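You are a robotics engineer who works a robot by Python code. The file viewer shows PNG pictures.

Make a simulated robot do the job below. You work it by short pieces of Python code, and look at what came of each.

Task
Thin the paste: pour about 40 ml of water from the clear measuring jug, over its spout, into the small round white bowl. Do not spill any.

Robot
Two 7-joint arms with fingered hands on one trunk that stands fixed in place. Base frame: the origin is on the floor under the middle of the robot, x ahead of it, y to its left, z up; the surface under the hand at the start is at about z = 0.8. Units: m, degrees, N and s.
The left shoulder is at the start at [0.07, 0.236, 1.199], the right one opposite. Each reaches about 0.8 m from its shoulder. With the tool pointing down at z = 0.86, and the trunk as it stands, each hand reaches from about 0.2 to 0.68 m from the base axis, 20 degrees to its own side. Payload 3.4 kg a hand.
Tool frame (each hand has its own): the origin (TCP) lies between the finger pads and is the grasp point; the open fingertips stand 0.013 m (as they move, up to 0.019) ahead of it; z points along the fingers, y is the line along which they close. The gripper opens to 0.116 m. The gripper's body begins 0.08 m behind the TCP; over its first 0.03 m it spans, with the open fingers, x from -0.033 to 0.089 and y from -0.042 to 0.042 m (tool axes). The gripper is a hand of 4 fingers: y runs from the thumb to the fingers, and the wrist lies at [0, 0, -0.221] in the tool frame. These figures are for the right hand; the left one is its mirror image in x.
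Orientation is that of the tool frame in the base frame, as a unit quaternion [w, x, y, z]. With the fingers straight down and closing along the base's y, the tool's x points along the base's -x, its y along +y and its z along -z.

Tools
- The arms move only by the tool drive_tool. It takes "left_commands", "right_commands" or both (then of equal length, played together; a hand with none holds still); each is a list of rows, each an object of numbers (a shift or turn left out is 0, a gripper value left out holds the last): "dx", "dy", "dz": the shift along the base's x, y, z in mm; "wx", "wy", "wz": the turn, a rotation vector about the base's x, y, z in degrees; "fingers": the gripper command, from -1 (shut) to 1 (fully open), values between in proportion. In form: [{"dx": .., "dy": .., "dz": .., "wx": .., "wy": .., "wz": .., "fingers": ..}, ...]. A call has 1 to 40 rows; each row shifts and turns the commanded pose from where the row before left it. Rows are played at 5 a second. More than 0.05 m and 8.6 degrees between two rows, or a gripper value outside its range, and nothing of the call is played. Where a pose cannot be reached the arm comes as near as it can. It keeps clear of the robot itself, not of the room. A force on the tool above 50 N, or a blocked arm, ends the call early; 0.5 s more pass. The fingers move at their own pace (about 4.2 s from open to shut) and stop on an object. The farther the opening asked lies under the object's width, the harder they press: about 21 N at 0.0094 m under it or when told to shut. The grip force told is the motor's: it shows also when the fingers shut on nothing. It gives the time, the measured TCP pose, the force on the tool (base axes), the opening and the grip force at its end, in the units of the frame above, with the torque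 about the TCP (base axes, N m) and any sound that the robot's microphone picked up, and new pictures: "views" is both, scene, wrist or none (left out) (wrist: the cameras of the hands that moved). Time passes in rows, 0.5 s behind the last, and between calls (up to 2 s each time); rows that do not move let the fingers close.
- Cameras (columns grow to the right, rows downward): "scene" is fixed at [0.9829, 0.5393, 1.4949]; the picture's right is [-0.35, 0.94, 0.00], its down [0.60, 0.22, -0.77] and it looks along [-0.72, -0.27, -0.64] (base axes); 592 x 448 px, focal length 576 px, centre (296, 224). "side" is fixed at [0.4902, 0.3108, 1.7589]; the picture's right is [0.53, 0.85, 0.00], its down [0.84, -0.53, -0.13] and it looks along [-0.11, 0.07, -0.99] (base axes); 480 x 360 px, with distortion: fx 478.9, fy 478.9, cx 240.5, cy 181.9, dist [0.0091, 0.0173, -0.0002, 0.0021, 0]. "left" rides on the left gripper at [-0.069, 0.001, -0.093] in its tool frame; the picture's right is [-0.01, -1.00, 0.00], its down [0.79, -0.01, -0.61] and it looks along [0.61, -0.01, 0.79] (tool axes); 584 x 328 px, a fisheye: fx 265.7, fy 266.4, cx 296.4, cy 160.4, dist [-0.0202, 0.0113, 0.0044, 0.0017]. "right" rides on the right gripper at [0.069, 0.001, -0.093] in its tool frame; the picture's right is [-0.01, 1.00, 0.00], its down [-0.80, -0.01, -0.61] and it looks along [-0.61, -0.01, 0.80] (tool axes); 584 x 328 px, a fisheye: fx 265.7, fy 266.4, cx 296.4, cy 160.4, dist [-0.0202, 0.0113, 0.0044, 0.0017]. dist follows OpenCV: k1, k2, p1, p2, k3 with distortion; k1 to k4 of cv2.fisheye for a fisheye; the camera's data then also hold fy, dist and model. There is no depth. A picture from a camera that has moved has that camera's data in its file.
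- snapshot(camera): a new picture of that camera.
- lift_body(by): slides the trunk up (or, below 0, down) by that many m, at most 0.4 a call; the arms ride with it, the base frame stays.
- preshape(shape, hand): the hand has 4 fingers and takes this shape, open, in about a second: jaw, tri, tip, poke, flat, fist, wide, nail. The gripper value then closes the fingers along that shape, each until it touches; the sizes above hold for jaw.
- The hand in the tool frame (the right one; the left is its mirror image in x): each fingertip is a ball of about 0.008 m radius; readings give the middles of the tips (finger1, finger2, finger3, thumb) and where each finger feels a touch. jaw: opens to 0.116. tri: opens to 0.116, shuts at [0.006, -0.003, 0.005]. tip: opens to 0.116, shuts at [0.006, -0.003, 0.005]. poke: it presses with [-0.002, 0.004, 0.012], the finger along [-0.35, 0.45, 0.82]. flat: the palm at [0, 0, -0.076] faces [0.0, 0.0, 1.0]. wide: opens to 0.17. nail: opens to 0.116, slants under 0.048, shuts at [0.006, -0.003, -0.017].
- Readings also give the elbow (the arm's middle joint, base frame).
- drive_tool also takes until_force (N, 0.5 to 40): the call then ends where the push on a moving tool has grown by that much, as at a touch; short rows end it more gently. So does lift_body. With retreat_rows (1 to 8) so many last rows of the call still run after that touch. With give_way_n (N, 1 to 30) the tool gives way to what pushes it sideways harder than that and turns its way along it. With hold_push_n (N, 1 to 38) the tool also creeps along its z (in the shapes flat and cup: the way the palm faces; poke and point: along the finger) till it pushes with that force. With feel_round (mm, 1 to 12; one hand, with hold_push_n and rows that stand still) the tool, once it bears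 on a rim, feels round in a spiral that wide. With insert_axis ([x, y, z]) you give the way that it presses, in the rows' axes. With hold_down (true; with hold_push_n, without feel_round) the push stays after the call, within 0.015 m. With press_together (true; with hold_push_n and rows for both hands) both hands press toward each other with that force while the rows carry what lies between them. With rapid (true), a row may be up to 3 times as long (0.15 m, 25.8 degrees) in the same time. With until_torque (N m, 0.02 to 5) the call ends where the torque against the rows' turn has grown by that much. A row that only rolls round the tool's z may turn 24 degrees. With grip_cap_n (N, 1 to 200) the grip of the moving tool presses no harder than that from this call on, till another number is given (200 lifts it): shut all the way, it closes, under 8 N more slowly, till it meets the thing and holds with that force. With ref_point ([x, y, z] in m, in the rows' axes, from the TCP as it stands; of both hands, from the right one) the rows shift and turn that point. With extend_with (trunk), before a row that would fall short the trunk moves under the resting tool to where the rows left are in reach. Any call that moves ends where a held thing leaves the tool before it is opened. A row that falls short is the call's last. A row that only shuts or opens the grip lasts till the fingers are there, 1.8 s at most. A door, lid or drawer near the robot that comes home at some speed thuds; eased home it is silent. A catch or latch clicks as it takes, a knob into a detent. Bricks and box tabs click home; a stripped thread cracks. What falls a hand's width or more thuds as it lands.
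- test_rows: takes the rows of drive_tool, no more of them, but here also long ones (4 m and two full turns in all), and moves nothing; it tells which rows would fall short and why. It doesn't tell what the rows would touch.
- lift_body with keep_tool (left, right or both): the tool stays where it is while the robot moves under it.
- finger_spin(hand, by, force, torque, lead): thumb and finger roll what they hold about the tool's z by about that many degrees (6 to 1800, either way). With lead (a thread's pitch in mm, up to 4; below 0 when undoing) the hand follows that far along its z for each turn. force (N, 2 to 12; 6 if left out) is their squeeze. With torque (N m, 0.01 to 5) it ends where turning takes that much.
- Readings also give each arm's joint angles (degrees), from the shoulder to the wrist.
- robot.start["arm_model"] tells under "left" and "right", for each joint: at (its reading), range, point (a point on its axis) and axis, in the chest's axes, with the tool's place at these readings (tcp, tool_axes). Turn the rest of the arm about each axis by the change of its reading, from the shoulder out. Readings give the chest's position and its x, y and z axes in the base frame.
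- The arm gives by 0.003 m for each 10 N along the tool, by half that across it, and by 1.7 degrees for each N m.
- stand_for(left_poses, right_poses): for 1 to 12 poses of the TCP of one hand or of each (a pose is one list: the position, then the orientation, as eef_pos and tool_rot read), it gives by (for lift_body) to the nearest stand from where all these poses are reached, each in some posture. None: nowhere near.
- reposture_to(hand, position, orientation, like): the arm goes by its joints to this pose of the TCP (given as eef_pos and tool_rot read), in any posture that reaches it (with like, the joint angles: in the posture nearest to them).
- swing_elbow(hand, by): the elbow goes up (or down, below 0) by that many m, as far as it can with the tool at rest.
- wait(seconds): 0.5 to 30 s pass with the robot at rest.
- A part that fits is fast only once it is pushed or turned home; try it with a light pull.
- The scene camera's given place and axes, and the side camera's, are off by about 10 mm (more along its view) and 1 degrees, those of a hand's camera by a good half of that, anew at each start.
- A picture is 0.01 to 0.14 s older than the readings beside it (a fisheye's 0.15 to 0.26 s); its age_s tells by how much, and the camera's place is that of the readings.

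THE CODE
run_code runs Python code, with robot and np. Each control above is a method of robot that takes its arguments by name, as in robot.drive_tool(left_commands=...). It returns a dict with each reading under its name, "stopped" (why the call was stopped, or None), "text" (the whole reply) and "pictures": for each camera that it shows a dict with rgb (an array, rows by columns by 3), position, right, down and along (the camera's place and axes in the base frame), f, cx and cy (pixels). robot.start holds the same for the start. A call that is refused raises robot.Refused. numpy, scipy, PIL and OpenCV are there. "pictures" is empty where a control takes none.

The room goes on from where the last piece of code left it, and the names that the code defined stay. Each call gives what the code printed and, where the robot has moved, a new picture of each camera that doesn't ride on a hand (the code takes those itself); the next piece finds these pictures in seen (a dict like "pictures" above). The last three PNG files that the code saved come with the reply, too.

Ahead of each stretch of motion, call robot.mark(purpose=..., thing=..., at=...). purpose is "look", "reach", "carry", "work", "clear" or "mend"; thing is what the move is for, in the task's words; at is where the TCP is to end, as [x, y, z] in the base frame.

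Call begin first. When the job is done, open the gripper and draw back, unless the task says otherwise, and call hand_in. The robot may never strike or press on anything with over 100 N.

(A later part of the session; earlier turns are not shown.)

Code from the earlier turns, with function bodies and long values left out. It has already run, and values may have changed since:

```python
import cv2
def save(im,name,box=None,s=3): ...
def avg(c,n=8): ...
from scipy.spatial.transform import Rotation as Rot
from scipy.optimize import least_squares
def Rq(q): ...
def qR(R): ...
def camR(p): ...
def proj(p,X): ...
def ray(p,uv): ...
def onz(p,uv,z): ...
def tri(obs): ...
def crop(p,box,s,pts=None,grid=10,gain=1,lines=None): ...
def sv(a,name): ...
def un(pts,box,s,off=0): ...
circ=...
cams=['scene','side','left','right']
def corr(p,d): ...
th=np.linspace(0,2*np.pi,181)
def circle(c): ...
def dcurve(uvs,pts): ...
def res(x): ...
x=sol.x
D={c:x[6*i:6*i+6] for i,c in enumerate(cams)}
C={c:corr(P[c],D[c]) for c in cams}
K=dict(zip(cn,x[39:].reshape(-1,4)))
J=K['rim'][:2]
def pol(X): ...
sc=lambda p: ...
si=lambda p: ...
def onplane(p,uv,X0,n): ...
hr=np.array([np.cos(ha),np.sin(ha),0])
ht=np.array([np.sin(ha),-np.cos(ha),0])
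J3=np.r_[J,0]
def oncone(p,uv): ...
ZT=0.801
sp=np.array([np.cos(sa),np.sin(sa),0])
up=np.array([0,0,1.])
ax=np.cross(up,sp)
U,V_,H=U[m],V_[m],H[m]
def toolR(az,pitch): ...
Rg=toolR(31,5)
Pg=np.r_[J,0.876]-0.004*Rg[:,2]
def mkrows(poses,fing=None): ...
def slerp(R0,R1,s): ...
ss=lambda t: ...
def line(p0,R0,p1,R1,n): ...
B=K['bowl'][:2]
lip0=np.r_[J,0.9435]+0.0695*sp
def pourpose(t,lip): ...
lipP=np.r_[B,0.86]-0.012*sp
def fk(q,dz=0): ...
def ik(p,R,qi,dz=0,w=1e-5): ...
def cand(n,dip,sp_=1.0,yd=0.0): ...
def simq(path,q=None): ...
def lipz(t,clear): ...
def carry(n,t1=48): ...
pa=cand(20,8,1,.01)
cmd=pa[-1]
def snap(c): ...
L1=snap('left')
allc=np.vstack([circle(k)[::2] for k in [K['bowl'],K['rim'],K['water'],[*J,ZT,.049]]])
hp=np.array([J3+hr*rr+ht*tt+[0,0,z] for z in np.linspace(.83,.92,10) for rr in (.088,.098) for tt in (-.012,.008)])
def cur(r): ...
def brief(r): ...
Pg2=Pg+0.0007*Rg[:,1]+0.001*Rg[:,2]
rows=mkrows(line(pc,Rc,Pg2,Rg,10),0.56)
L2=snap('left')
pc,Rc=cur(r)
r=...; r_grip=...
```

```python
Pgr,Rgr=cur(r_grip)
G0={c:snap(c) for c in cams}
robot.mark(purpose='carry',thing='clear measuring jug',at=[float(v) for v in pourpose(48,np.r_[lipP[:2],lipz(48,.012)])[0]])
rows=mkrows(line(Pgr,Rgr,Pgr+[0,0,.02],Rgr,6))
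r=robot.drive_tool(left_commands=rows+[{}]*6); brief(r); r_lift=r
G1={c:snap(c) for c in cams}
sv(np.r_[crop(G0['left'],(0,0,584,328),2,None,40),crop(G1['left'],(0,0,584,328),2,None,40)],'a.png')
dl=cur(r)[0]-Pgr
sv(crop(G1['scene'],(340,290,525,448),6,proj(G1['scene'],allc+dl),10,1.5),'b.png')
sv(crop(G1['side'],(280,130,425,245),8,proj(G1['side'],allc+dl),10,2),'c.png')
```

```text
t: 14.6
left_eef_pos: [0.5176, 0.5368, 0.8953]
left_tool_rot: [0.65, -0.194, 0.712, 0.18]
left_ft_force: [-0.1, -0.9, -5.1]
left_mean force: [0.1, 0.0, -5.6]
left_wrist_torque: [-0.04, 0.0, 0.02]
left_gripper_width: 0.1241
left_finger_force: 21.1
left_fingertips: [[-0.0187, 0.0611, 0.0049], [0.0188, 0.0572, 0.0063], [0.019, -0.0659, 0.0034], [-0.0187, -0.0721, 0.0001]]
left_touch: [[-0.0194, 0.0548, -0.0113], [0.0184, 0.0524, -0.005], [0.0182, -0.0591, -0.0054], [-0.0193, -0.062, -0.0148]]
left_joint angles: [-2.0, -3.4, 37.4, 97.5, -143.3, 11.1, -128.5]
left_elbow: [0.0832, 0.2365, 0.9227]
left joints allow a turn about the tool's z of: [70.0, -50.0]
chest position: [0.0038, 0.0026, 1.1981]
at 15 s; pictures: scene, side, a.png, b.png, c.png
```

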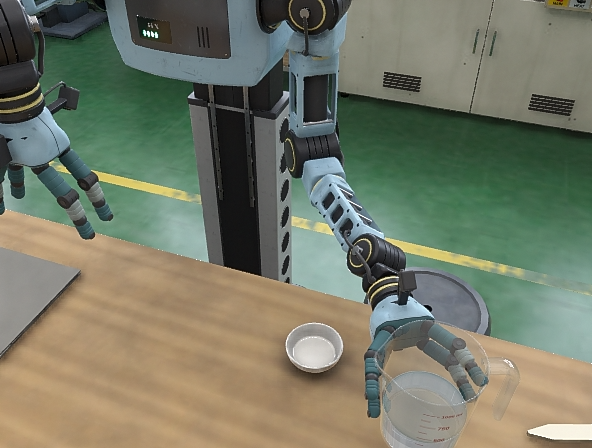

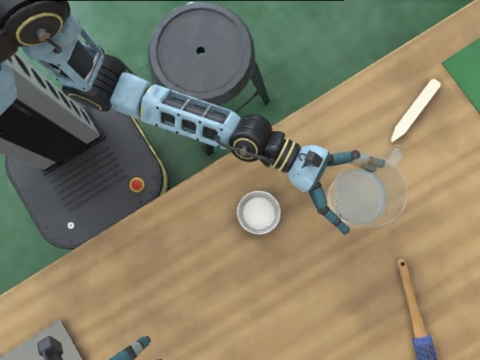

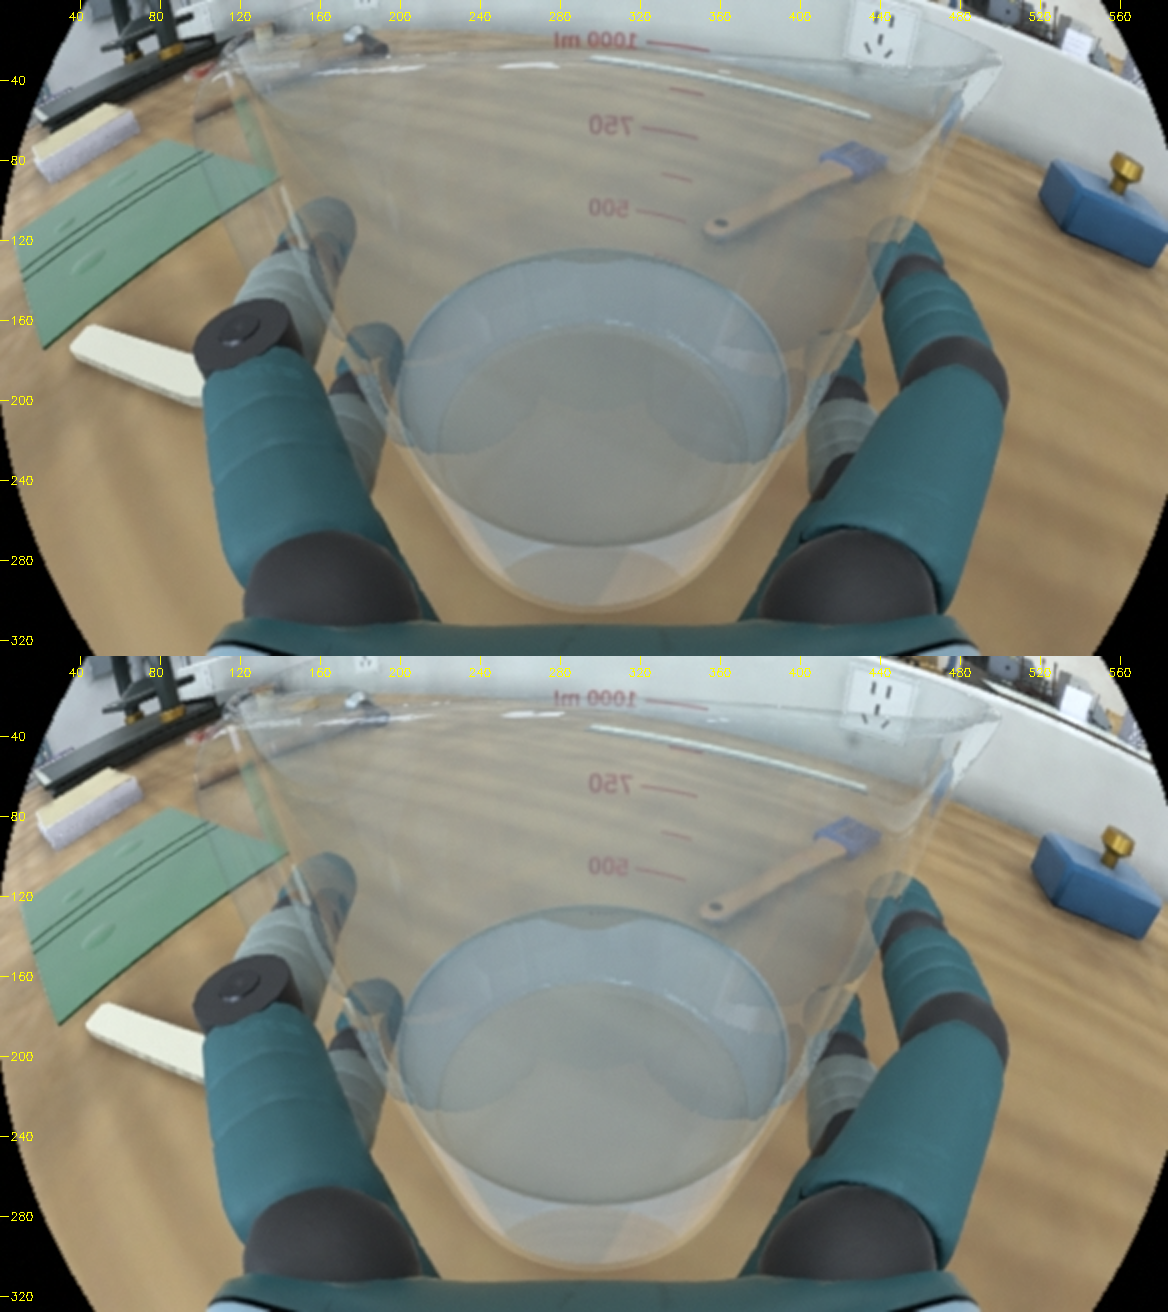

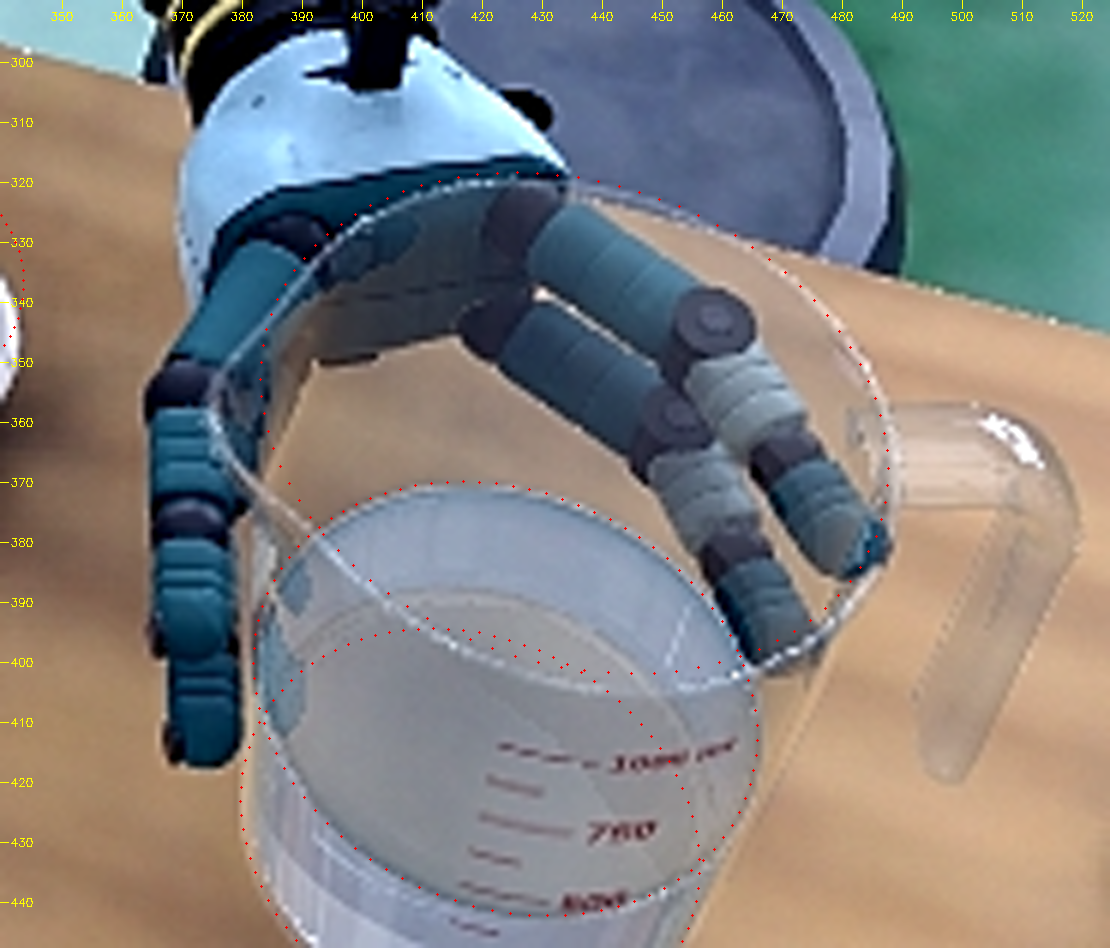

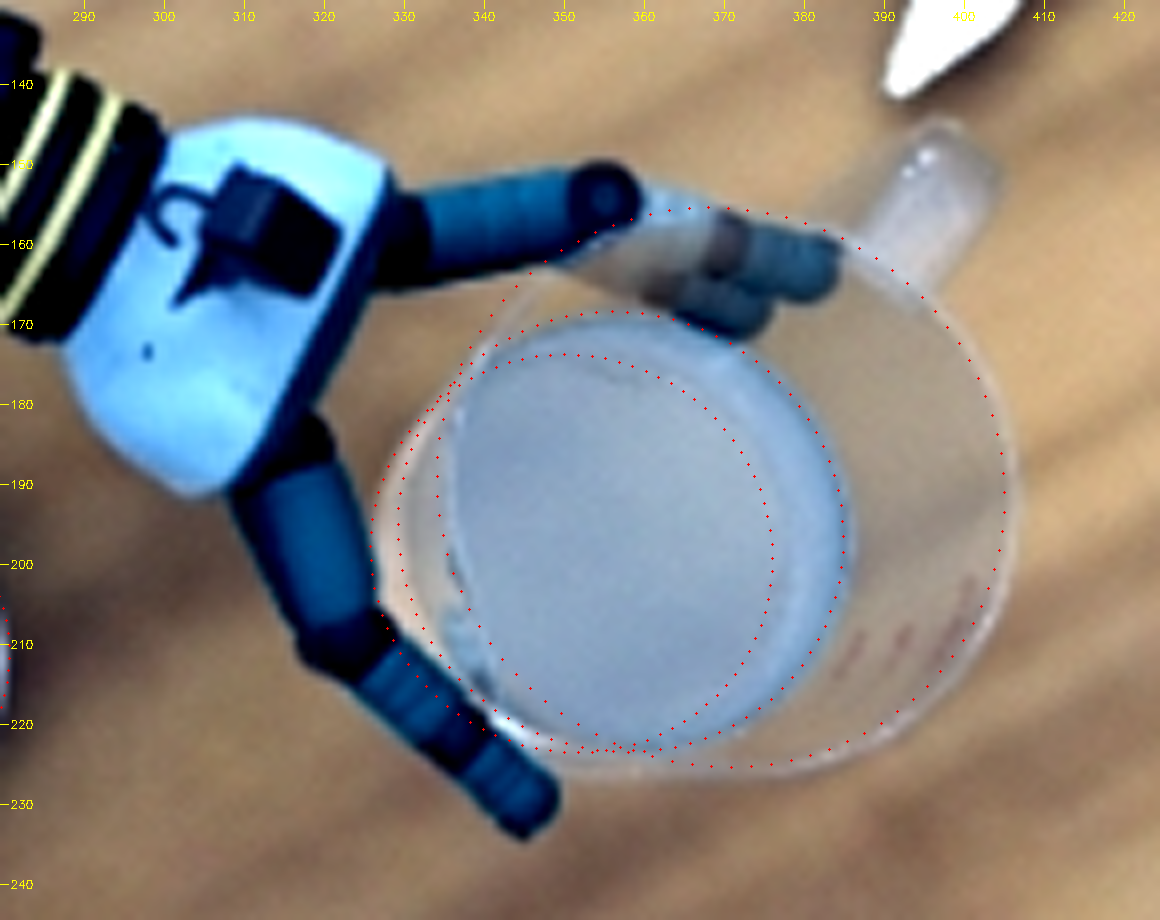

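```python
rimS=un([(300,270),(365,218),(430,190),(490,180),(560,186),(660,208),(760,256),(835,325),(880,400),(896,480),(878,565),(850,605),(790,653),(700,686),(610,692),(520,675),(450,645)],(340,290),6)
rimT=un([(455,420),(490,340),(550,268),(640,218),(715,210),(860,250),(930,305),(990,385),(1017,480),(1010,565),(985,635),(930,705),(860,752),(770,778),(452,520)],(280,130),8)
def f(k): return np.r_[dcurve(proj(G1['scene'],circle(k)),rimS),dcurve(proj(G1['side'],circle(k)),rimT)]
k1=least_squares(f,K['rim']+np.r_[dl,0],x_scale=.01); print(k1.x,k1.x-K['rim']-np.r_[dl,0],np.std(k1.fun))
Pl,Rl=cur(r_lift)
# jug frame: origin rim centre, axes (spout, tilt axis, up)
RJ=Rot.from_rotvec(np.radians(.5)*Rg[:,1]).as_matrix()@np.c_[sp,ax,up]
oJ_t=Rl.T@(k1.x[:3]-Pl); RJ_t=Rl.T@RJ
HJ=0.1432
def jugpts():
    ph=np.linspace(-np.pi,np.pi,91); rr=0.0586+0.011*np.exp(-(ph/np.radians(18))**2)
    return np.r_[np.c_[rr*np.cos(ph),rr*np.sin(ph),0*ph],np.c_[.049*np.cos(ph),.049*np.sin(ph),0*ph-HJ]]
lip_t=oJ_t+RJ_t@[0.0696,0,0]; print('lip in tool',lip_t)
def jw(pose,X): return pose[0]+(oJ_t+np.atleast_2d(X)@RJ_t.T)@pose[1].T
def pourpose(t,lip):
    R=Rot.from_rotvec(ax*np.radians(t)).as_matrix()@np.c_[sp,ax,up]@RJ_t.T; return (lip-R@lip_t,R)
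def state(r):
    p,R=cur(r); A=R@RJ_t; l=p+R@lip_t
    return dict(tilt=round(float(np.degrees(np.arctan2(-A[2,0],A[2,2]))),2),side=round(float(np.degrees(np.arcsin(A[2,1]))),2),lip=np.r_[(l[:2]-B)@sp[:2],(l[:2]-B)@ax[:2],l[2]])
wall=np.array([[(0.0596+h*.0735)*np.cos(a),(0.0596+h*.0735)*np.sin(a),h] for h in np.linspace(-HJ,0,30) for a in th[::3]]+[[.07,0,0],[.064,0,-.012]])
sph=[]
for x_,ch in [(.019,[(-.066,.003,.0085),(-.067,-.017,.0095),(-.061,-.043,.0125),(-.025,-.08,.014)]),(-.019,[(-.072,0,.0085),(-.072,-.02,.01),(-.065,-.045,.0125),(-.025,-.08,.014)])]:
    ch=np.array(ch)
    for i in range(3):
        for s in np.linspace(0,1,5): sph.append(np.r_[x_,ch[i]+(ch[i+1]-ch[i])*s])
sph+=[[a,b,c,0] for a in(-.033,.033) for b in (-.042,.042) for c in (-.076,-.123)]+[[-.075,0,-.1,.02],[0,0,-.16,.04]]
sph=np.array(sph)
def clear(pose):
    def cb(X): rr=np.hypot(*(X[:,:2]-B).T); return np.hypot(np.maximum(rr-.0426,0),np.maximum(X[:,2]-.8295,0))
    W=jw(pose,wall); F=pose[0]+sph[:,:3]@pose[1].T
    return np.array([W[:,2].min()-ZT,cb(W).min(),(F[:,2]-sph[:,3]).min()-ZT,(cb(F)-sph[:,3]).min()])
l0=Pl+Rl@lip_t
T1=48
lipP=np.r_[B,0]-0.013*sp
def carrypath(n):
    out=[(Pl,Rl)]
    for i in range(1,n+1):
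        s=float(ss(i/n)); t=T1*float(ss((i/n)**1.1))
        l=l0+(lipP-l0)*s; l[2]=lipz(t,.0188+.012*np.sin(np.pi*s)-.004*s)
        p,R=pourpose(t,l); R=R@slerp(pourpose(0,l0)[1].T@Rl,np.eye(3),s); out.append((l-R@lip_t,R))
    return out
pa=carrypath(32)
for p_ in pa[::2]: print(p_[0],clear(p_))
for t in [52,55,58,61,64]: print(t,lipz(t,.01),clear(pourpose(t,np.r_[lipP[:2],lipz(t,.01)])))
print(robot.test_rows(left_commands=mkrows(pa+[pourpose(t,np.r_[lipP[:2],.875]) for t in (53,56,59,62,66,70)]))['text'])
sv(crop(G1['left'],(0,0,584,328),2,proj(G1['left'],jw((Pl,Rl),jugpts())),40,1.5),'a.png')
```

```text
[0.5224 0.5376 0.9629 0.0593] [ 0.0026  0.0011 -0.0002  0.0006] 0.3065733371199868
lip in tool [-0.0668 -0.0696 -0.016 ]
[0.5176 0.5368 0.8953] [0.0183 0.092  0.0663 0.0514]
[0.5163 0.5361 0.8952] [0.0182 0.0911 0.0659 0.0509]
[0.5127 0.5345 0.8972] [0.0194 0.089  0.0667 0.0513]
[0.5069 0.532  0.9004] [0.0211 0.0863 0.0676 0.0523]
[0.4994 0.5289 0.9043] [0.0231 0.0834 0.0685 0.0539]
[0.4906 0.5251 0.9086] [0.0251 0.0806 0.069  0.0562]
[0.4808 0.5208 0.9127] [0.0269 0.078  0.0688 0.0559]
[0.4704 0.516  0.9159] [0.0279 0.0758 0.0673 0.0515]
[0.4598 0.5106 0.9178] [0.0281 0.0735 0.0645 0.0468]
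[0.4493 0.5047 0.9181] [0.0272 0.0705 0.0603 0.042 ]
[0.4394 0.4985 0.917 ] [0.0255 0.0669 0.0548 0.0374]
[0.4302 0.4922 0.9147] [0.0231 0.0625 0.0487 0.0334]
[0.4222 0.4861 0.9117] [0.0205 0.0575 0.0425 0.0306]
[0.4155 0.4806 0.9085] [0.0181 0.0526 0.0367 0.0286]
[0.4105 0.4761 0.9057] [0.0161 0.0484 0.0321 0.0275]
[0.4072 0.4731 0.9038] [0.0148 0.0454 0.029  0.0235]
[0.4061 0.472  0.9031] [0.0144 0.0443 0.0279 0.0221]
52 0.8825775397849686 [0.0096 0.0376 0.0191 0.0117]
55 0.8759420252720999 [0.0096 0.0347 0.016  0.0078]
58 0.869128509182025 [0.0097 0.0312 0.0129 0.0045]
61 0.8621556668887455 [0.0097 0.0272 0.0097 0.0023]
64 0.8550426104683106 [0.0097 0.0228 0.0065 0.0019]
every row is in reach
left fingertips at the last pose, as now bent (base frame): [[0.402, 0.464, 0.983], [0.39, 0.496, 0.966], [0.426, 0.465, 0.852], [0.438, 0.43, 0.859]]
at 15 s; pictures: scene, side, a.png
```

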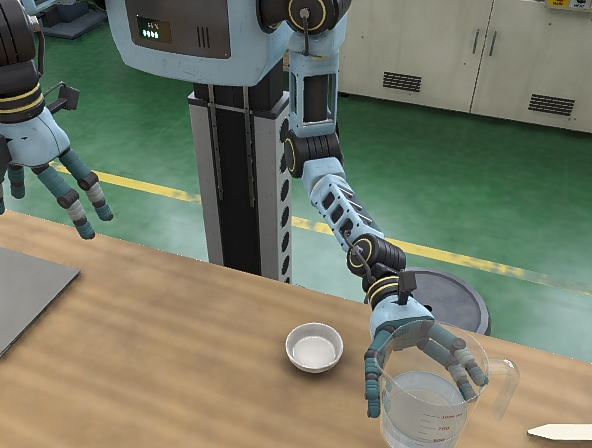

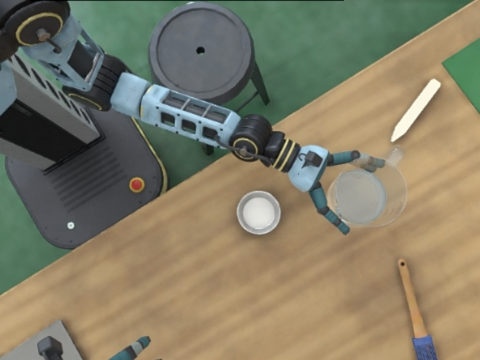

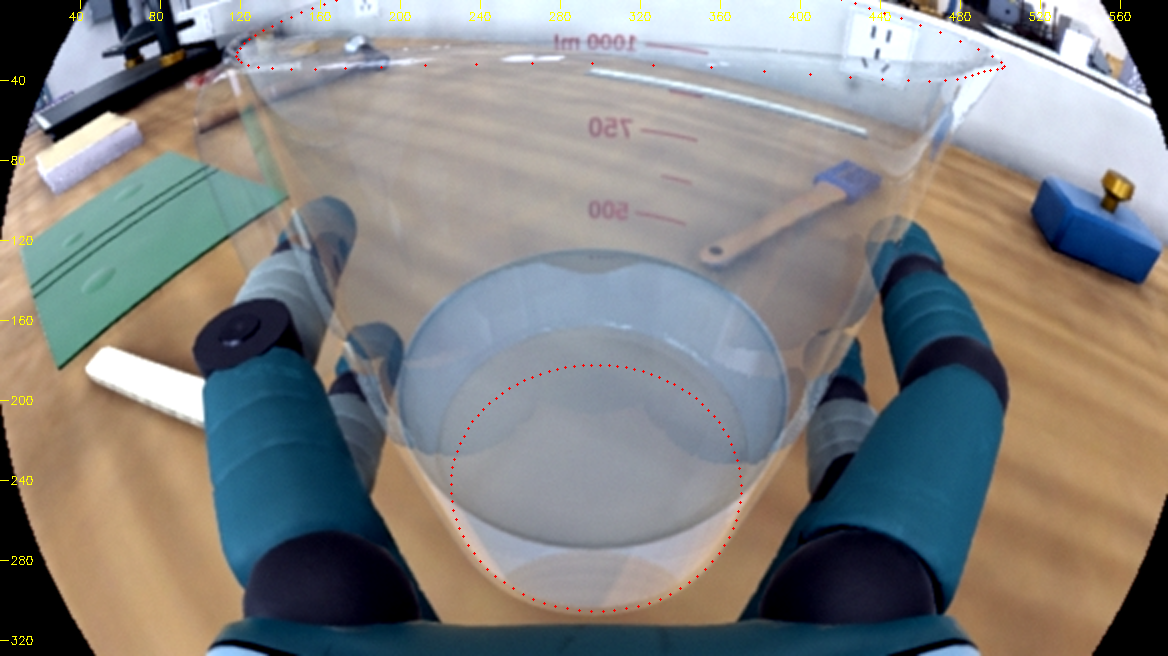

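```python
robot.mark(purpose='carry',thing='clear measuring jug',at=[float(v) for v in pa[-1][0]])
r=robot.drive_tool(left_commands=mkrows(pa)+[{}]*8); brief(r); r48=r
print(state(r))
def show(r,ov=True):
    G={c:snap(c) for c in cams}
    X=np.r_[jw(cur(r),jugpts()),circle(K['bowl'])[::3]]
    pj=lambda c:proj(G[c],X) if ov else None
    sv(crop(G['left'],(120,0,584,328),3,pj('left'),20,1.3),'a.png')
    sv(crop(G['scene'],(270,240,450,400),7,pj('scene'),10,1.3),'b.png')
    sv(np.hstack([crop(G['side'],(220,110,350,240),6,pj('side'),10,1.5),crop(G['right'],(484,0,584,130),6,pj('right'),10,1.2)]),'c.png')
    return G
G48=show(r)
```

```text
t: 22.7
left_eef_pos: [0.4062, 0.472, 0.9042]
left_tool_rot: [0.58, 0.098, 0.662, 0.465]
left_ft_force: [0.2, 0.7, -5.7]
left_mean force: [-0.04, 0.19, -5.08]
left_wrist_torque: [-0.1, 0.01, 0.04]
left_gripper_width: 0.1249
left_finger_force: 21.2
left_fingertips: [[-0.0191, 0.0603, 0.0059], [0.0191, 0.0558, 0.0058], [0.0194, -0.0676, 0.0037], [-0.019, -0.073, 0.0]]
left_touch: [[-0.0186, 0.0531, -0.0111], [0.0179, 0.0511, -0.0023], [0.0178, -0.0601, -0.0059], [-0.0197, -0.0626, -0.0164]]
left_joint angles: [-31.5, -4.6, 25.6, 112.5, -151.8, -14.9, -155.7]
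left_elbow: [-0.0514, 0.2235, 0.9523]
left joints allow a turn about the tool's z of: [20.0, -360.0]
chest position: [0.0038, 0.001, 1.1987]
{'tilt': 48.03, 'side': 0.27, 'lip': array([-0.0129,  0.0002,  0.897 ])}
at 23 s; pictures: scene, side, a.png, b.png, c.png
```

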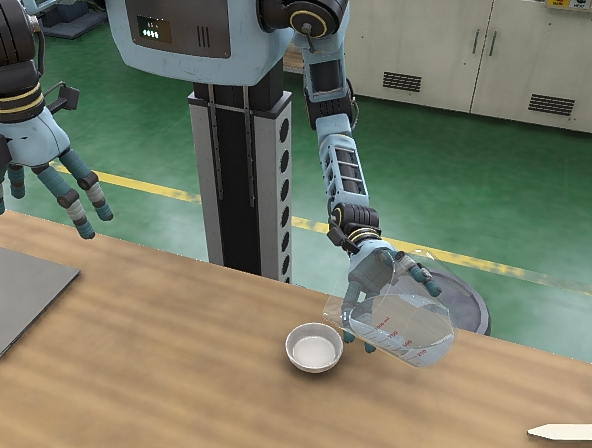

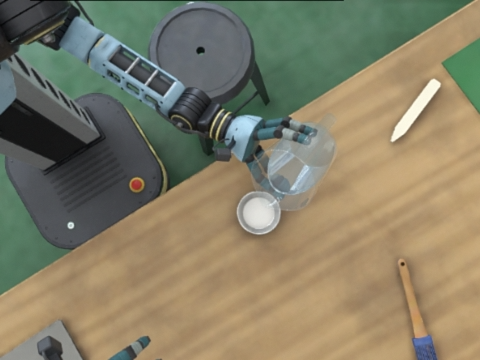

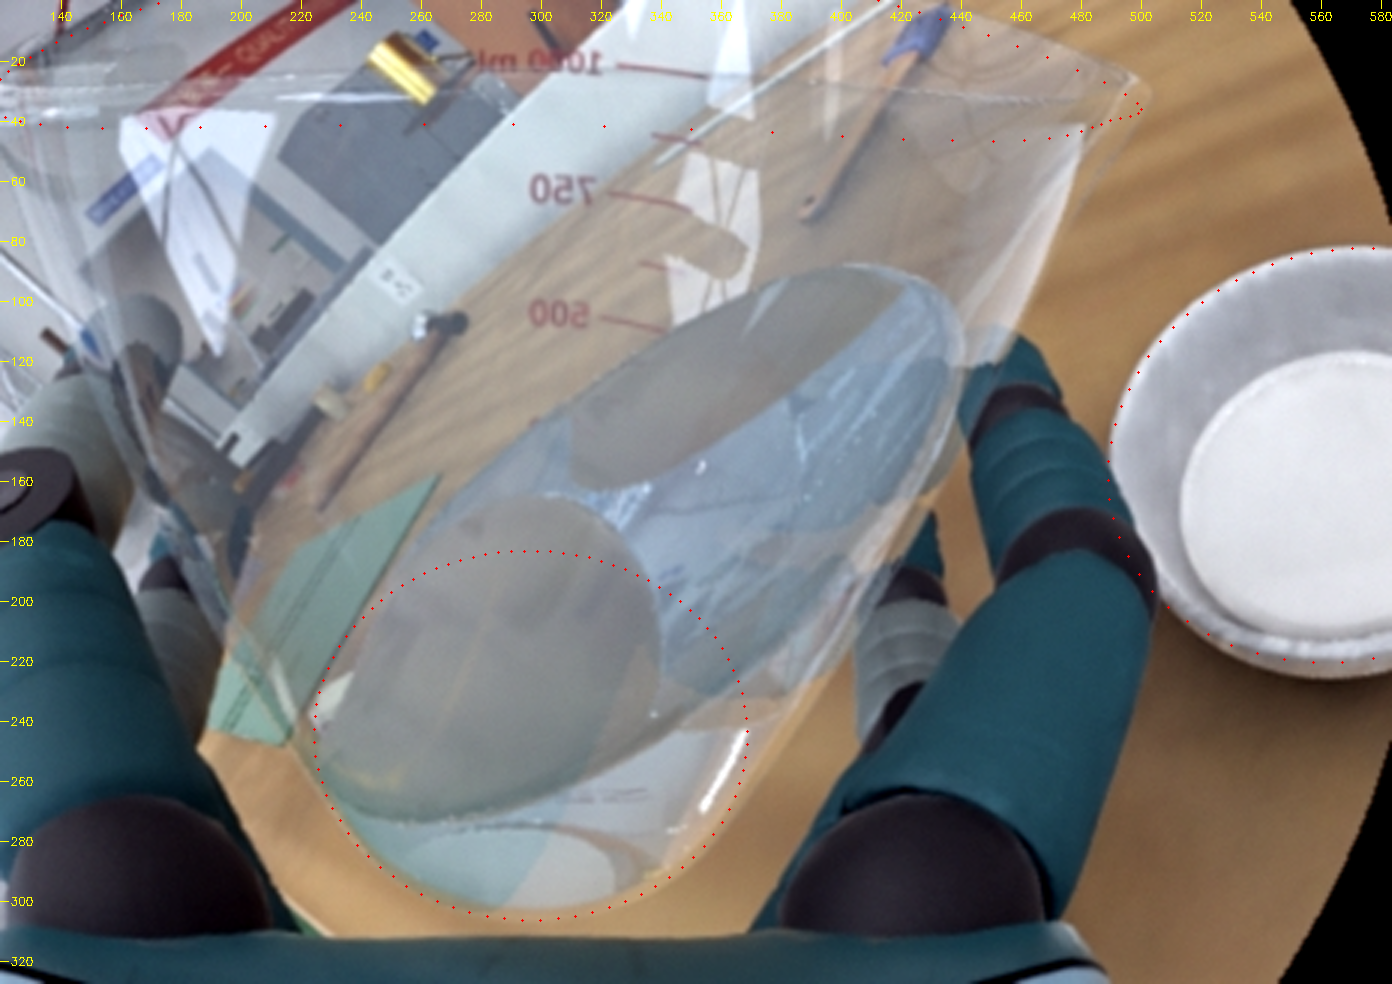

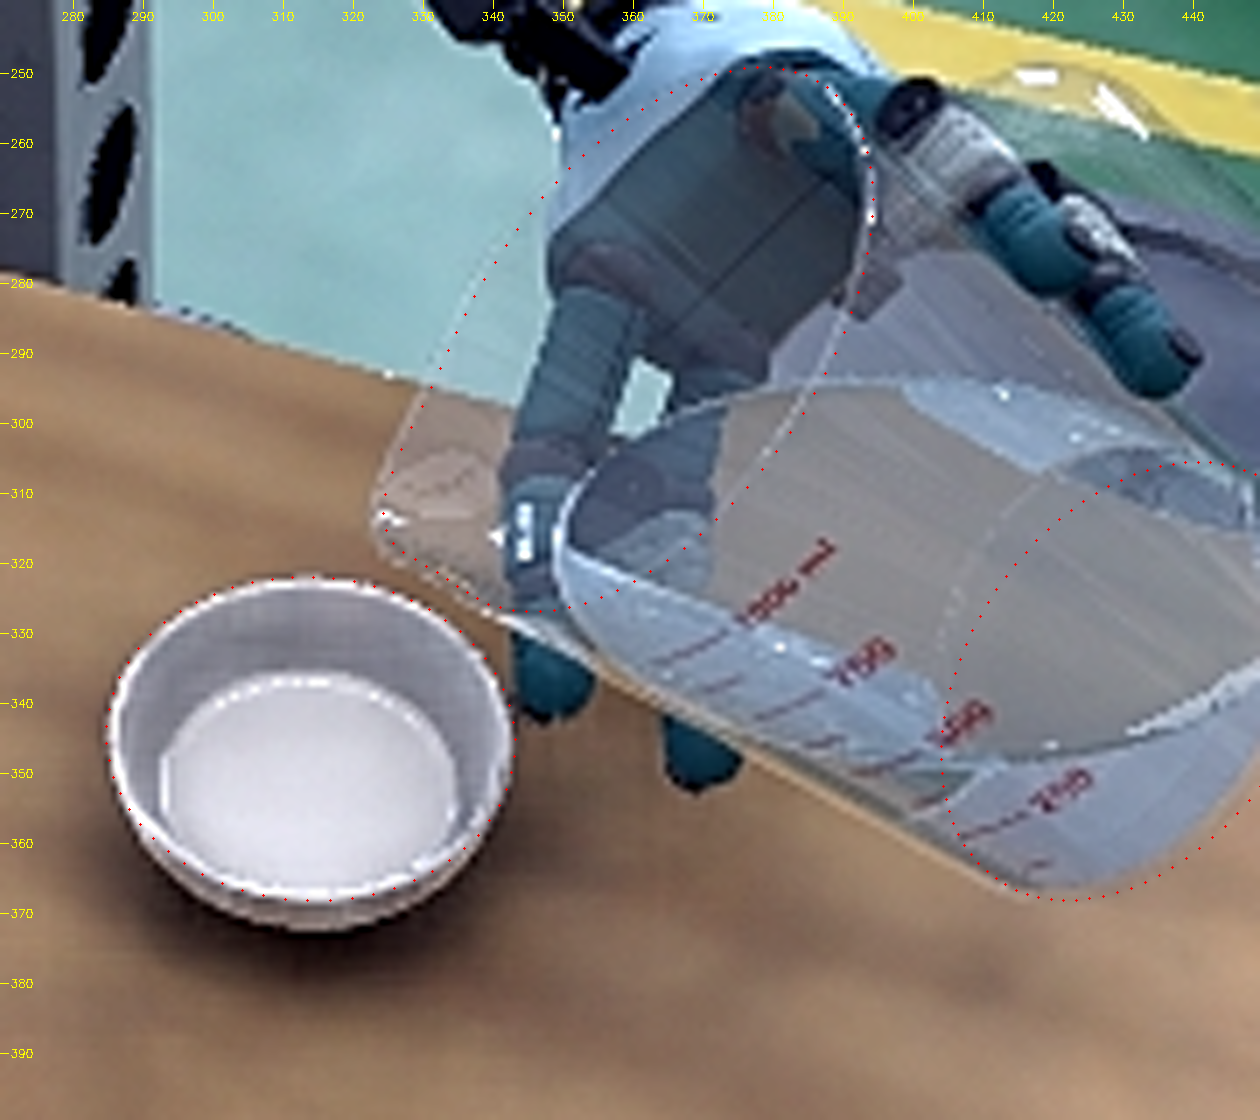

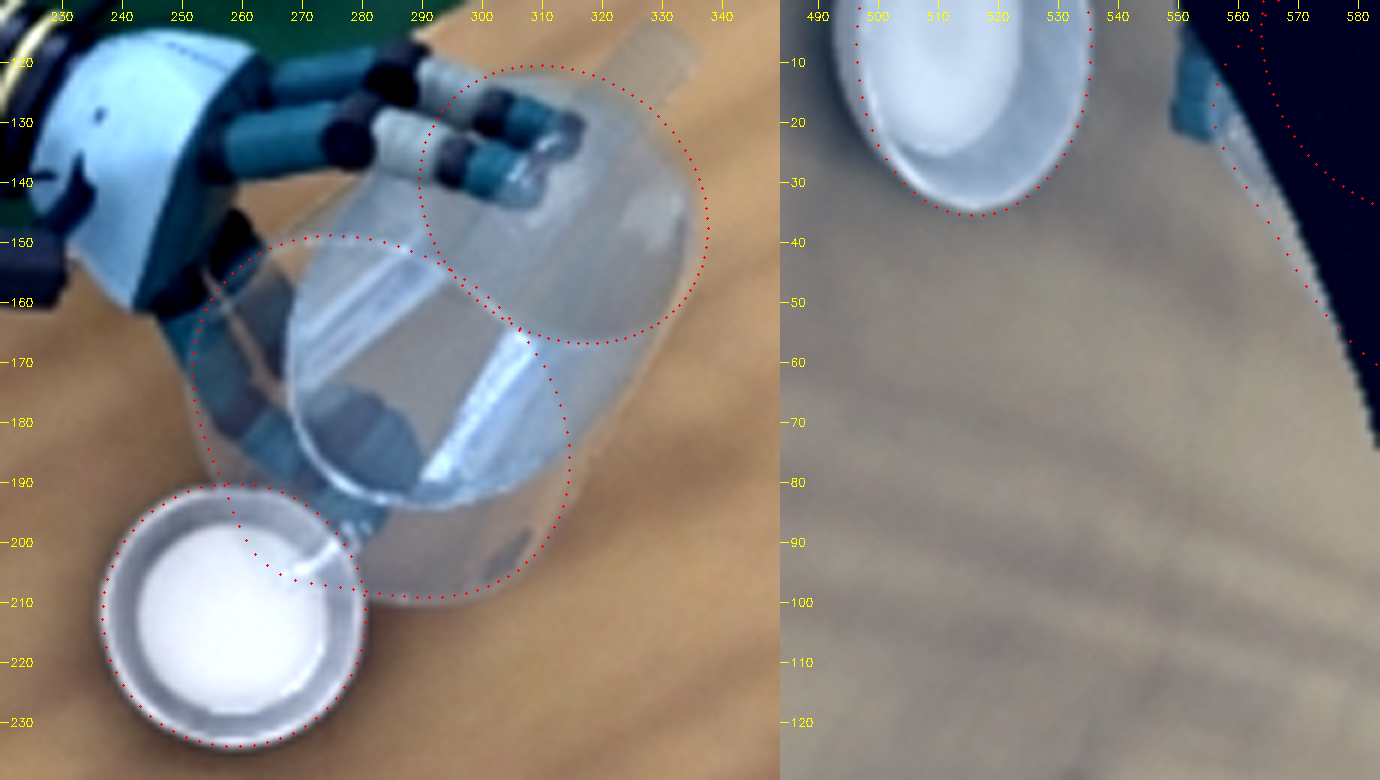

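```python
sv(crop(G48['left'],(480,72,584,235),7,None,10,1.0),'a.png')
def cropb(p,box,s,pts=None,lo=120,hi=240):
    q=dict(p); q['rgb']=np.clip((np.asarray(p['rgb']).astype(float)-lo)/(hi-lo)*255,0,255); return crop(q,box,s,pts,10)
sv(cropb(G48['left'],(480,72,584,235),7),'b.png')
# water surface in the tilted jug
def surf(pose,zw):
    o=jw(pose,[0,0,0])[0]; A=pose[1]@RJ_t; out=[]
    hh=np.linspace(-HJ,0,300)
    for a in th:
        aa=(a+np.pi)%(2*np.pi)-np.pi
        rr=0.0579+hh*.0705+0.011*np.exp(-(aa/np.radians(18))**2)*np.clip((hh+.03)/.03,0,1)**1.5
        X=o+np.c_[rr*np.cos(a),rr*np.sin(a),hh]@A.T; f_=X[:,2]-zw
        i=np.argmax(f_>0) if (f_>0).any() else len(f_)-1
        out.append(X[i] if i==0 or f_[i]<=0 else X[i-1]+(X[i]-X[i-1])*(-f_[i-1])/(f_[i]-f_[i-1]))
    return np.array(out)
def volume(pose,zw):
    o=jw(pose,[0,0,-HJ])[0]; A=pose[1]@RJ_t
    return (o[2]+U*A[2,0]+V_*A[2,1]+H*A[2,2]<zw).sum()/1000
wS=un([(553,550),(572,490),(625,440),(700,405),(790,383),(900,378),(1000,380),(575,615),(640,680),(1000,762),(1100,750),(1200,715)],(270,240),7)
s1=least_squares(lambda z:dcurve(proj(G48['scene'],surf(cur(r48),z[0])),wS),[.88],x_scale=.01); print(s1.x,np.std(s1.fun),volume(cur(r48),s1.x[0]))
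sv(crop(G48['scene'],(310,270,470,380),7,proj(G48['scene'],surf(cur(r48),s1.x[0])),10,1.3),'c.png')
```

```text
[0.886] 0.6634378604025625 385.005
at 23 s; pictures: a.png, b.png, c.png
```

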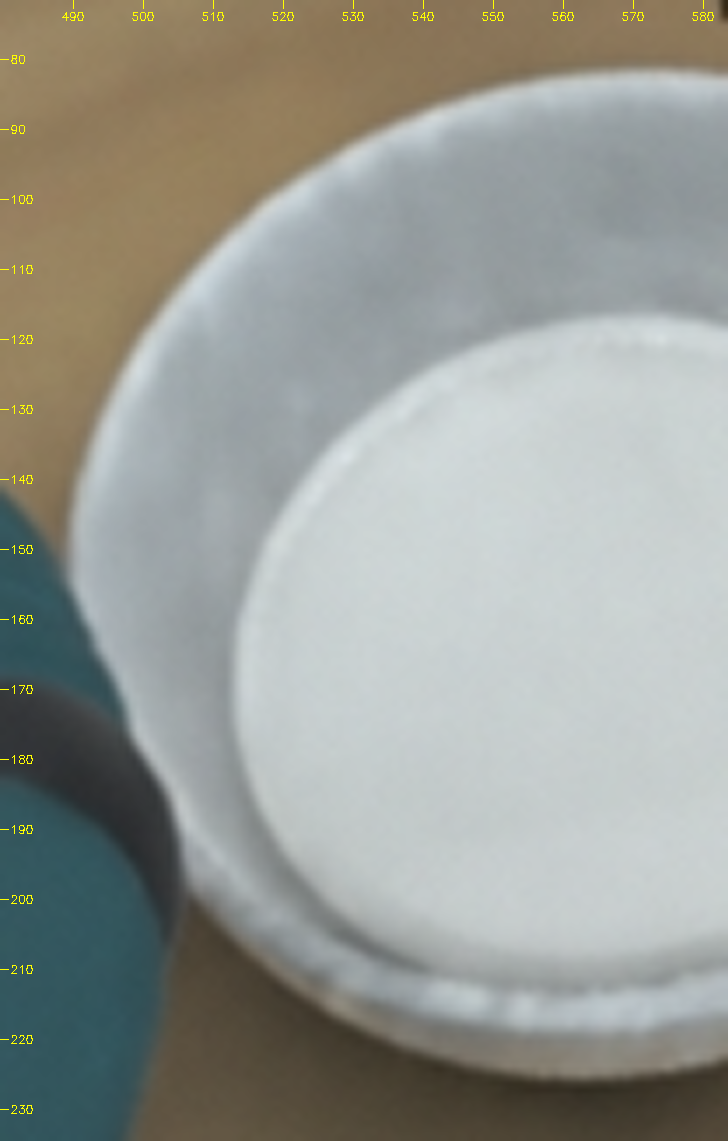

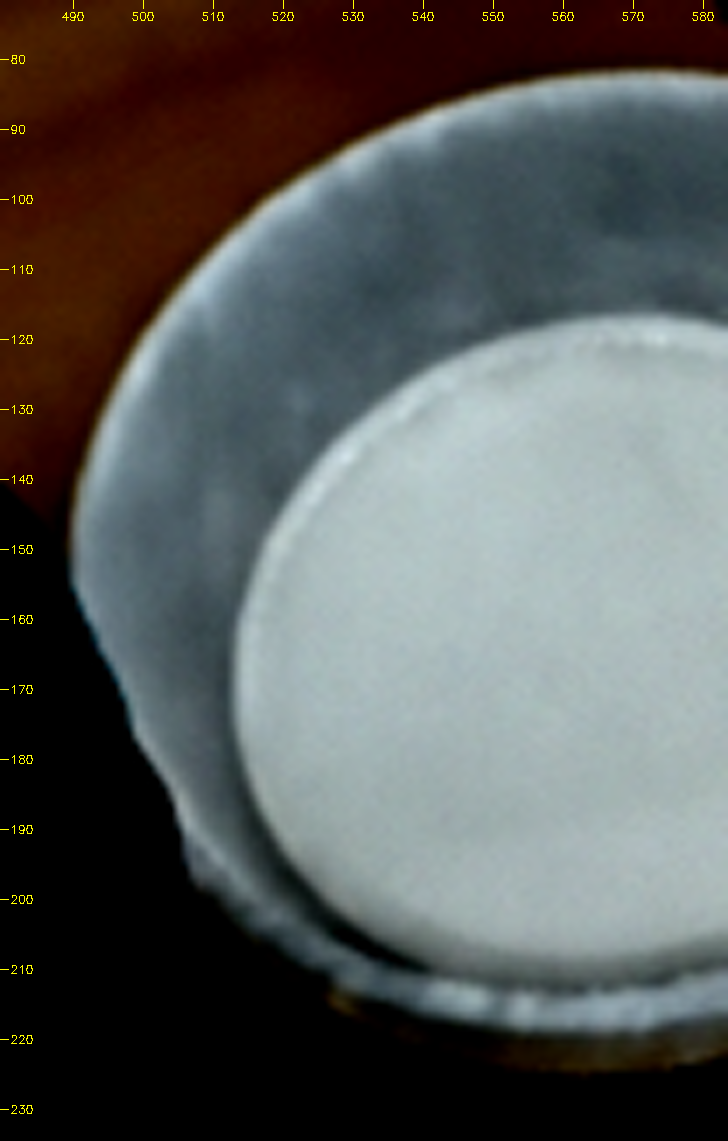

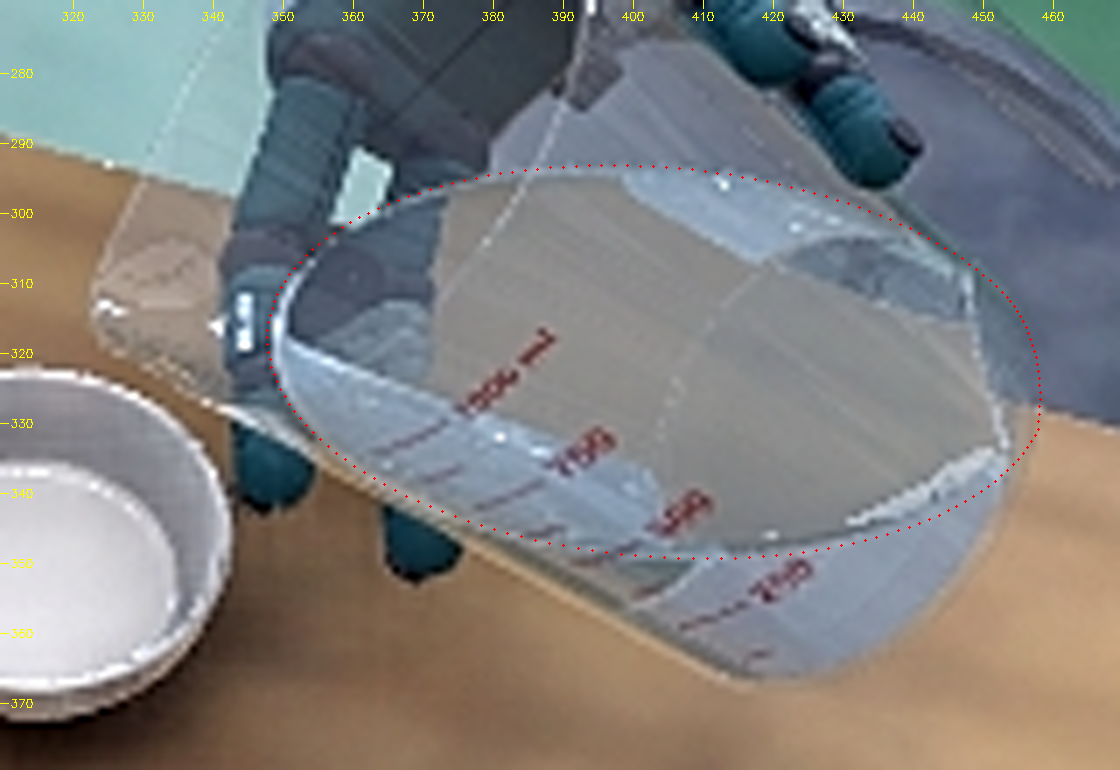

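```python
from scipy.ndimage import map_coordinates, gaussian_filter1d
def samp(img,uv): return map_coordinates(img,[uv[:,1],uv[:,0]],order=1,mode='constant',cval=np.nan)
def ring(c,rr,z,an): return np.c_[c[0]+rr*np.cos(an),c[1]+rr*np.sin(an),z+0*an*rr]
def fitrim(p):
    im=np.asarray(p['rgb']).astype(float); bl=im[...,2]; k=K['bowl'].copy(); pts=[]
    for a in np.radians(np.arange(0,112,4)):
        rr=np.linspace(.037,.049,97); uv=proj(p,ring(k,rr,k[2],a+0*rr)); v=samp(bl,uv)
        if np.isnan(v).any(): continue
        pts.append(uv[np.argmin(gaussian_filter1d(v,2,order=1))])
    s=least_squares(lambda c:dcurve(proj(p,circle([c[0],c[1],k[2],k[3]])),pts),k[:2],x_scale=.01,loss='soft_l1',f_scale=.5)
    return np.r_[s.x,k[2:]],np.std(s.fun)
kb,e=fitrim(G48['left']); print(kb,e)
pe=un([(725,322),(640,313),(540,327),(440,365),(360,420),(295,495),(252,580),(233,680),(240,770),(275,850),(335,915),(420,962),(520,983),(620,983),(720,965)],(480,72),7)
def f(k): return np.r_[dcurve(proj(G48['left'],circle([*kb[:2],*k])),pe),dcurve(proj(C['side'],circle([*B,*k])),circ['paste']['side']),dcurve(proj(C['scene'],circle([*B,*k])),circ['paste']['scene'])]
s=least_squares(f,[.811,.0317],x_scale=.01); print(s.x,s.fun.round(1)); zp,rp=s.x
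ri=0.0400; zr=K['bowl'][2]
sv(crop(G48['left'],(480,72,584,235),6,proj(G48['left'],np.r_[circle(kb),circle([*kb[:2],zp,rp]),circle([*kb[:2],zr,ri])]),10,1.0),'a.png')
SS=np.linspace(-.2,1.1,131)
def vol(s,bul=0.0005):
    t=np.linspace(0,s,50); return np.trapezoid(np.pi*(rp+(ri-rp)*t+4*bul*t*(1-t))**2,t)*(zr-zp)*1e6 if hasattr(np,'trapezoid') else np.trapz(np.pi*(rp+(ri-rp)*t+4*bul*t*(1-t))**2,t)*(zr-zp)*1e6
def level(p):
    k,e=fitrim(p); im=np.asarray(p['rgb']).astype(float); an=np.radians(np.arange(14,80,1.))
    W=np.array([[samp(im[...,ch],proj(p,ring(k,rp+(ri-rp)*s,zp+(zr-zp)*s,an))) for s in SS] for ch in range(3)]).transpose(1,2,0)
    pr=np.nanmedian(W,1); d=np.linalg.norm(gaussian_filter1d(pr,1.5,axis=0,order=1),axis=1); d[SS>.9]=0; i=d.argmax()
    return SS[i],vol(SS[i]),d[i],W
import time; t_=time.time(); lv=level(G48['left']); print(lv[:3],time.time()-t_)
print([(s,round(vol(s),1)) for s in (.2,.4,.5,.6,.7,1)])
sv(cv2.resize(np.nan_to_num(lv[3][::-1]).astype(np.uint8),None,fx=5,fy=4),'b.png')
```

```text
[0.4478 0.3679 0.8292 0.0426] 1.2690181376361096
[0.8107 0.0324] [-1.2 -0.9 -0.9 -0.4  0.1  0.5  0.9  1.4  2.3  2.5  1.9  0.6 -1.1 -2.  -1.9 -0.5 -0.3 -0.2 -0.5 -0.5 -0.2 -0.2  0.  -0.1 -0.2 -0.  -0.3 -0.5  0.2
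 -0.1 -0.3 -0.3 -0.3 -0.4 -0.5 -0.5]
(np.float64(0.03), np.float64(1.8331010508686598), np.float64(10.279845436918231)) 0.05079770088195801
[(0.2, np.float64(12.8)), (0.4, np.float64(27.1)), (0.5, np.float64(34.7)), (0.6, np.float64(42.6)), (0.7, np.float64(50.9)), (1, np.float64(77.4))]
at 23 s; pictures: a.png, b.png
```

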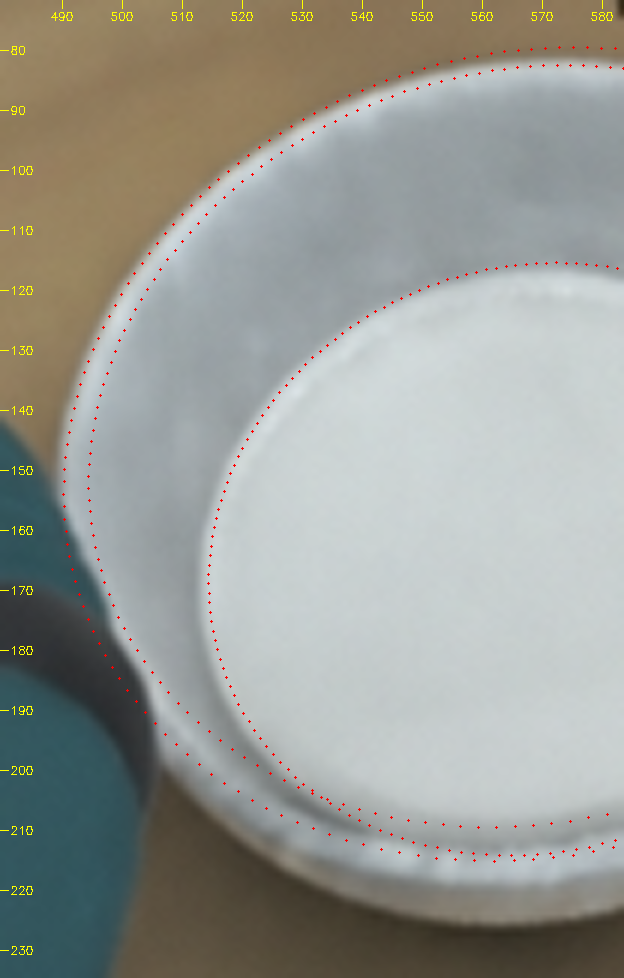

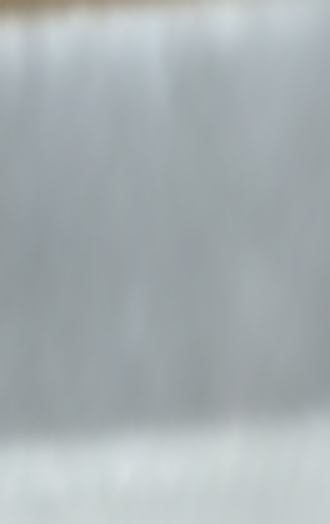

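```python
print(proj(G48['left'],ring(K['bowl'],.0426,zr,np.radians(np.arange(-40,200,20.)))).round())
def fitrim(p):
    im=np.asarray(p['rgb']).astype(float); bl=im[...,2]; k=K['bowl'].copy(); pts=[]
    for a in np.radians(np.arange(-40,170,4)):
        rr=np.linspace(.037,.049,97); uv=proj(p,ring(k,rr,k[2],a+0*rr)); v=samp(bl,uv); re=samp(im[...,0],uv)
        if np.isnan(v).any() or (re[-20:]-v[-20:]).min()<25 or v[:10].mean()-v[-10:].mean()<40: continue
        pts.append(uv[np.argmin(gaussian_filter1d(v,4,order=1))])
    s=least_squares(lambda c:np.r_[dcurve(proj(p,circle([c[0],c[1],k[2],k[3]])),pts),(c-k[:2])/.002],k[:2],x_scale=.01,loss='soft_l1',f_scale=.5)
    return np.r_[s.x,k[2:]],s.fun
kb,e=fitrim(G48['left']); print(kb,e.round(1))
s=least_squares(f,[.811,.0317],x_scale=.01); print(s.x,s.fun.round(1)); zp,rp=s.x
sv(crop(G48['left'],(480,72,584,235),6,proj(G48['left'],np.r_[circle(kb),circle([*kb[:2],zp,rp]),circle([*kb[:2],zr,ri])]),10,1.0),'a.png')
lv=level(G48['left']); print(lv[:3])
sv(cv2.resize(np.nan_to_num(lv[3][::-1]).astype(np.uint8),None,fx=5,fy=4),'b.png')
```

```text
[[589.  83.]
 [566.  83.]
 [544.  88.]
 [524.  98.]
 [508. 112.]
 [496. 129.]
 [490. 149.]
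 [490. 170.]
 [499. 191.]
 [518. 208.]
 [545. 219.]
 [577. 219.]]
[0.4467 0.3692 0.8292 0.0426] [-0.5 -0.4 -0.3 -0.2 -0.3 -0.1  0.2 -0.   0.1  0.1  0.3  0.3  0.1  0.3  0.3  0.4  0.3  0.2 -0.   0.2  0.1 -0.  -0.1 -0.3 -0.4 -0.5 -0.3  0.6  0.2]
[0.8123 0.0316] [ 0.1 -0.  -0.4 -0.3 -0.2 -0.2 -0.   0.3  1.1  1.4  1.1  0.2 -0.9 -1.3 -0.7 -0.1  0.1  0.1 -0.1 -0.2  0.2  0.1  0.4  0.3  0.2  0.4  0.1 -0.1  0.3
 -0.3 -0.6 -0.5 -0.5 -0.5 -0.2  0. ]
(np.float64(0.0), np.float64(0.0), np.float64(9.898495228112244))
at 23 s; pictures: a.png, b.png
```

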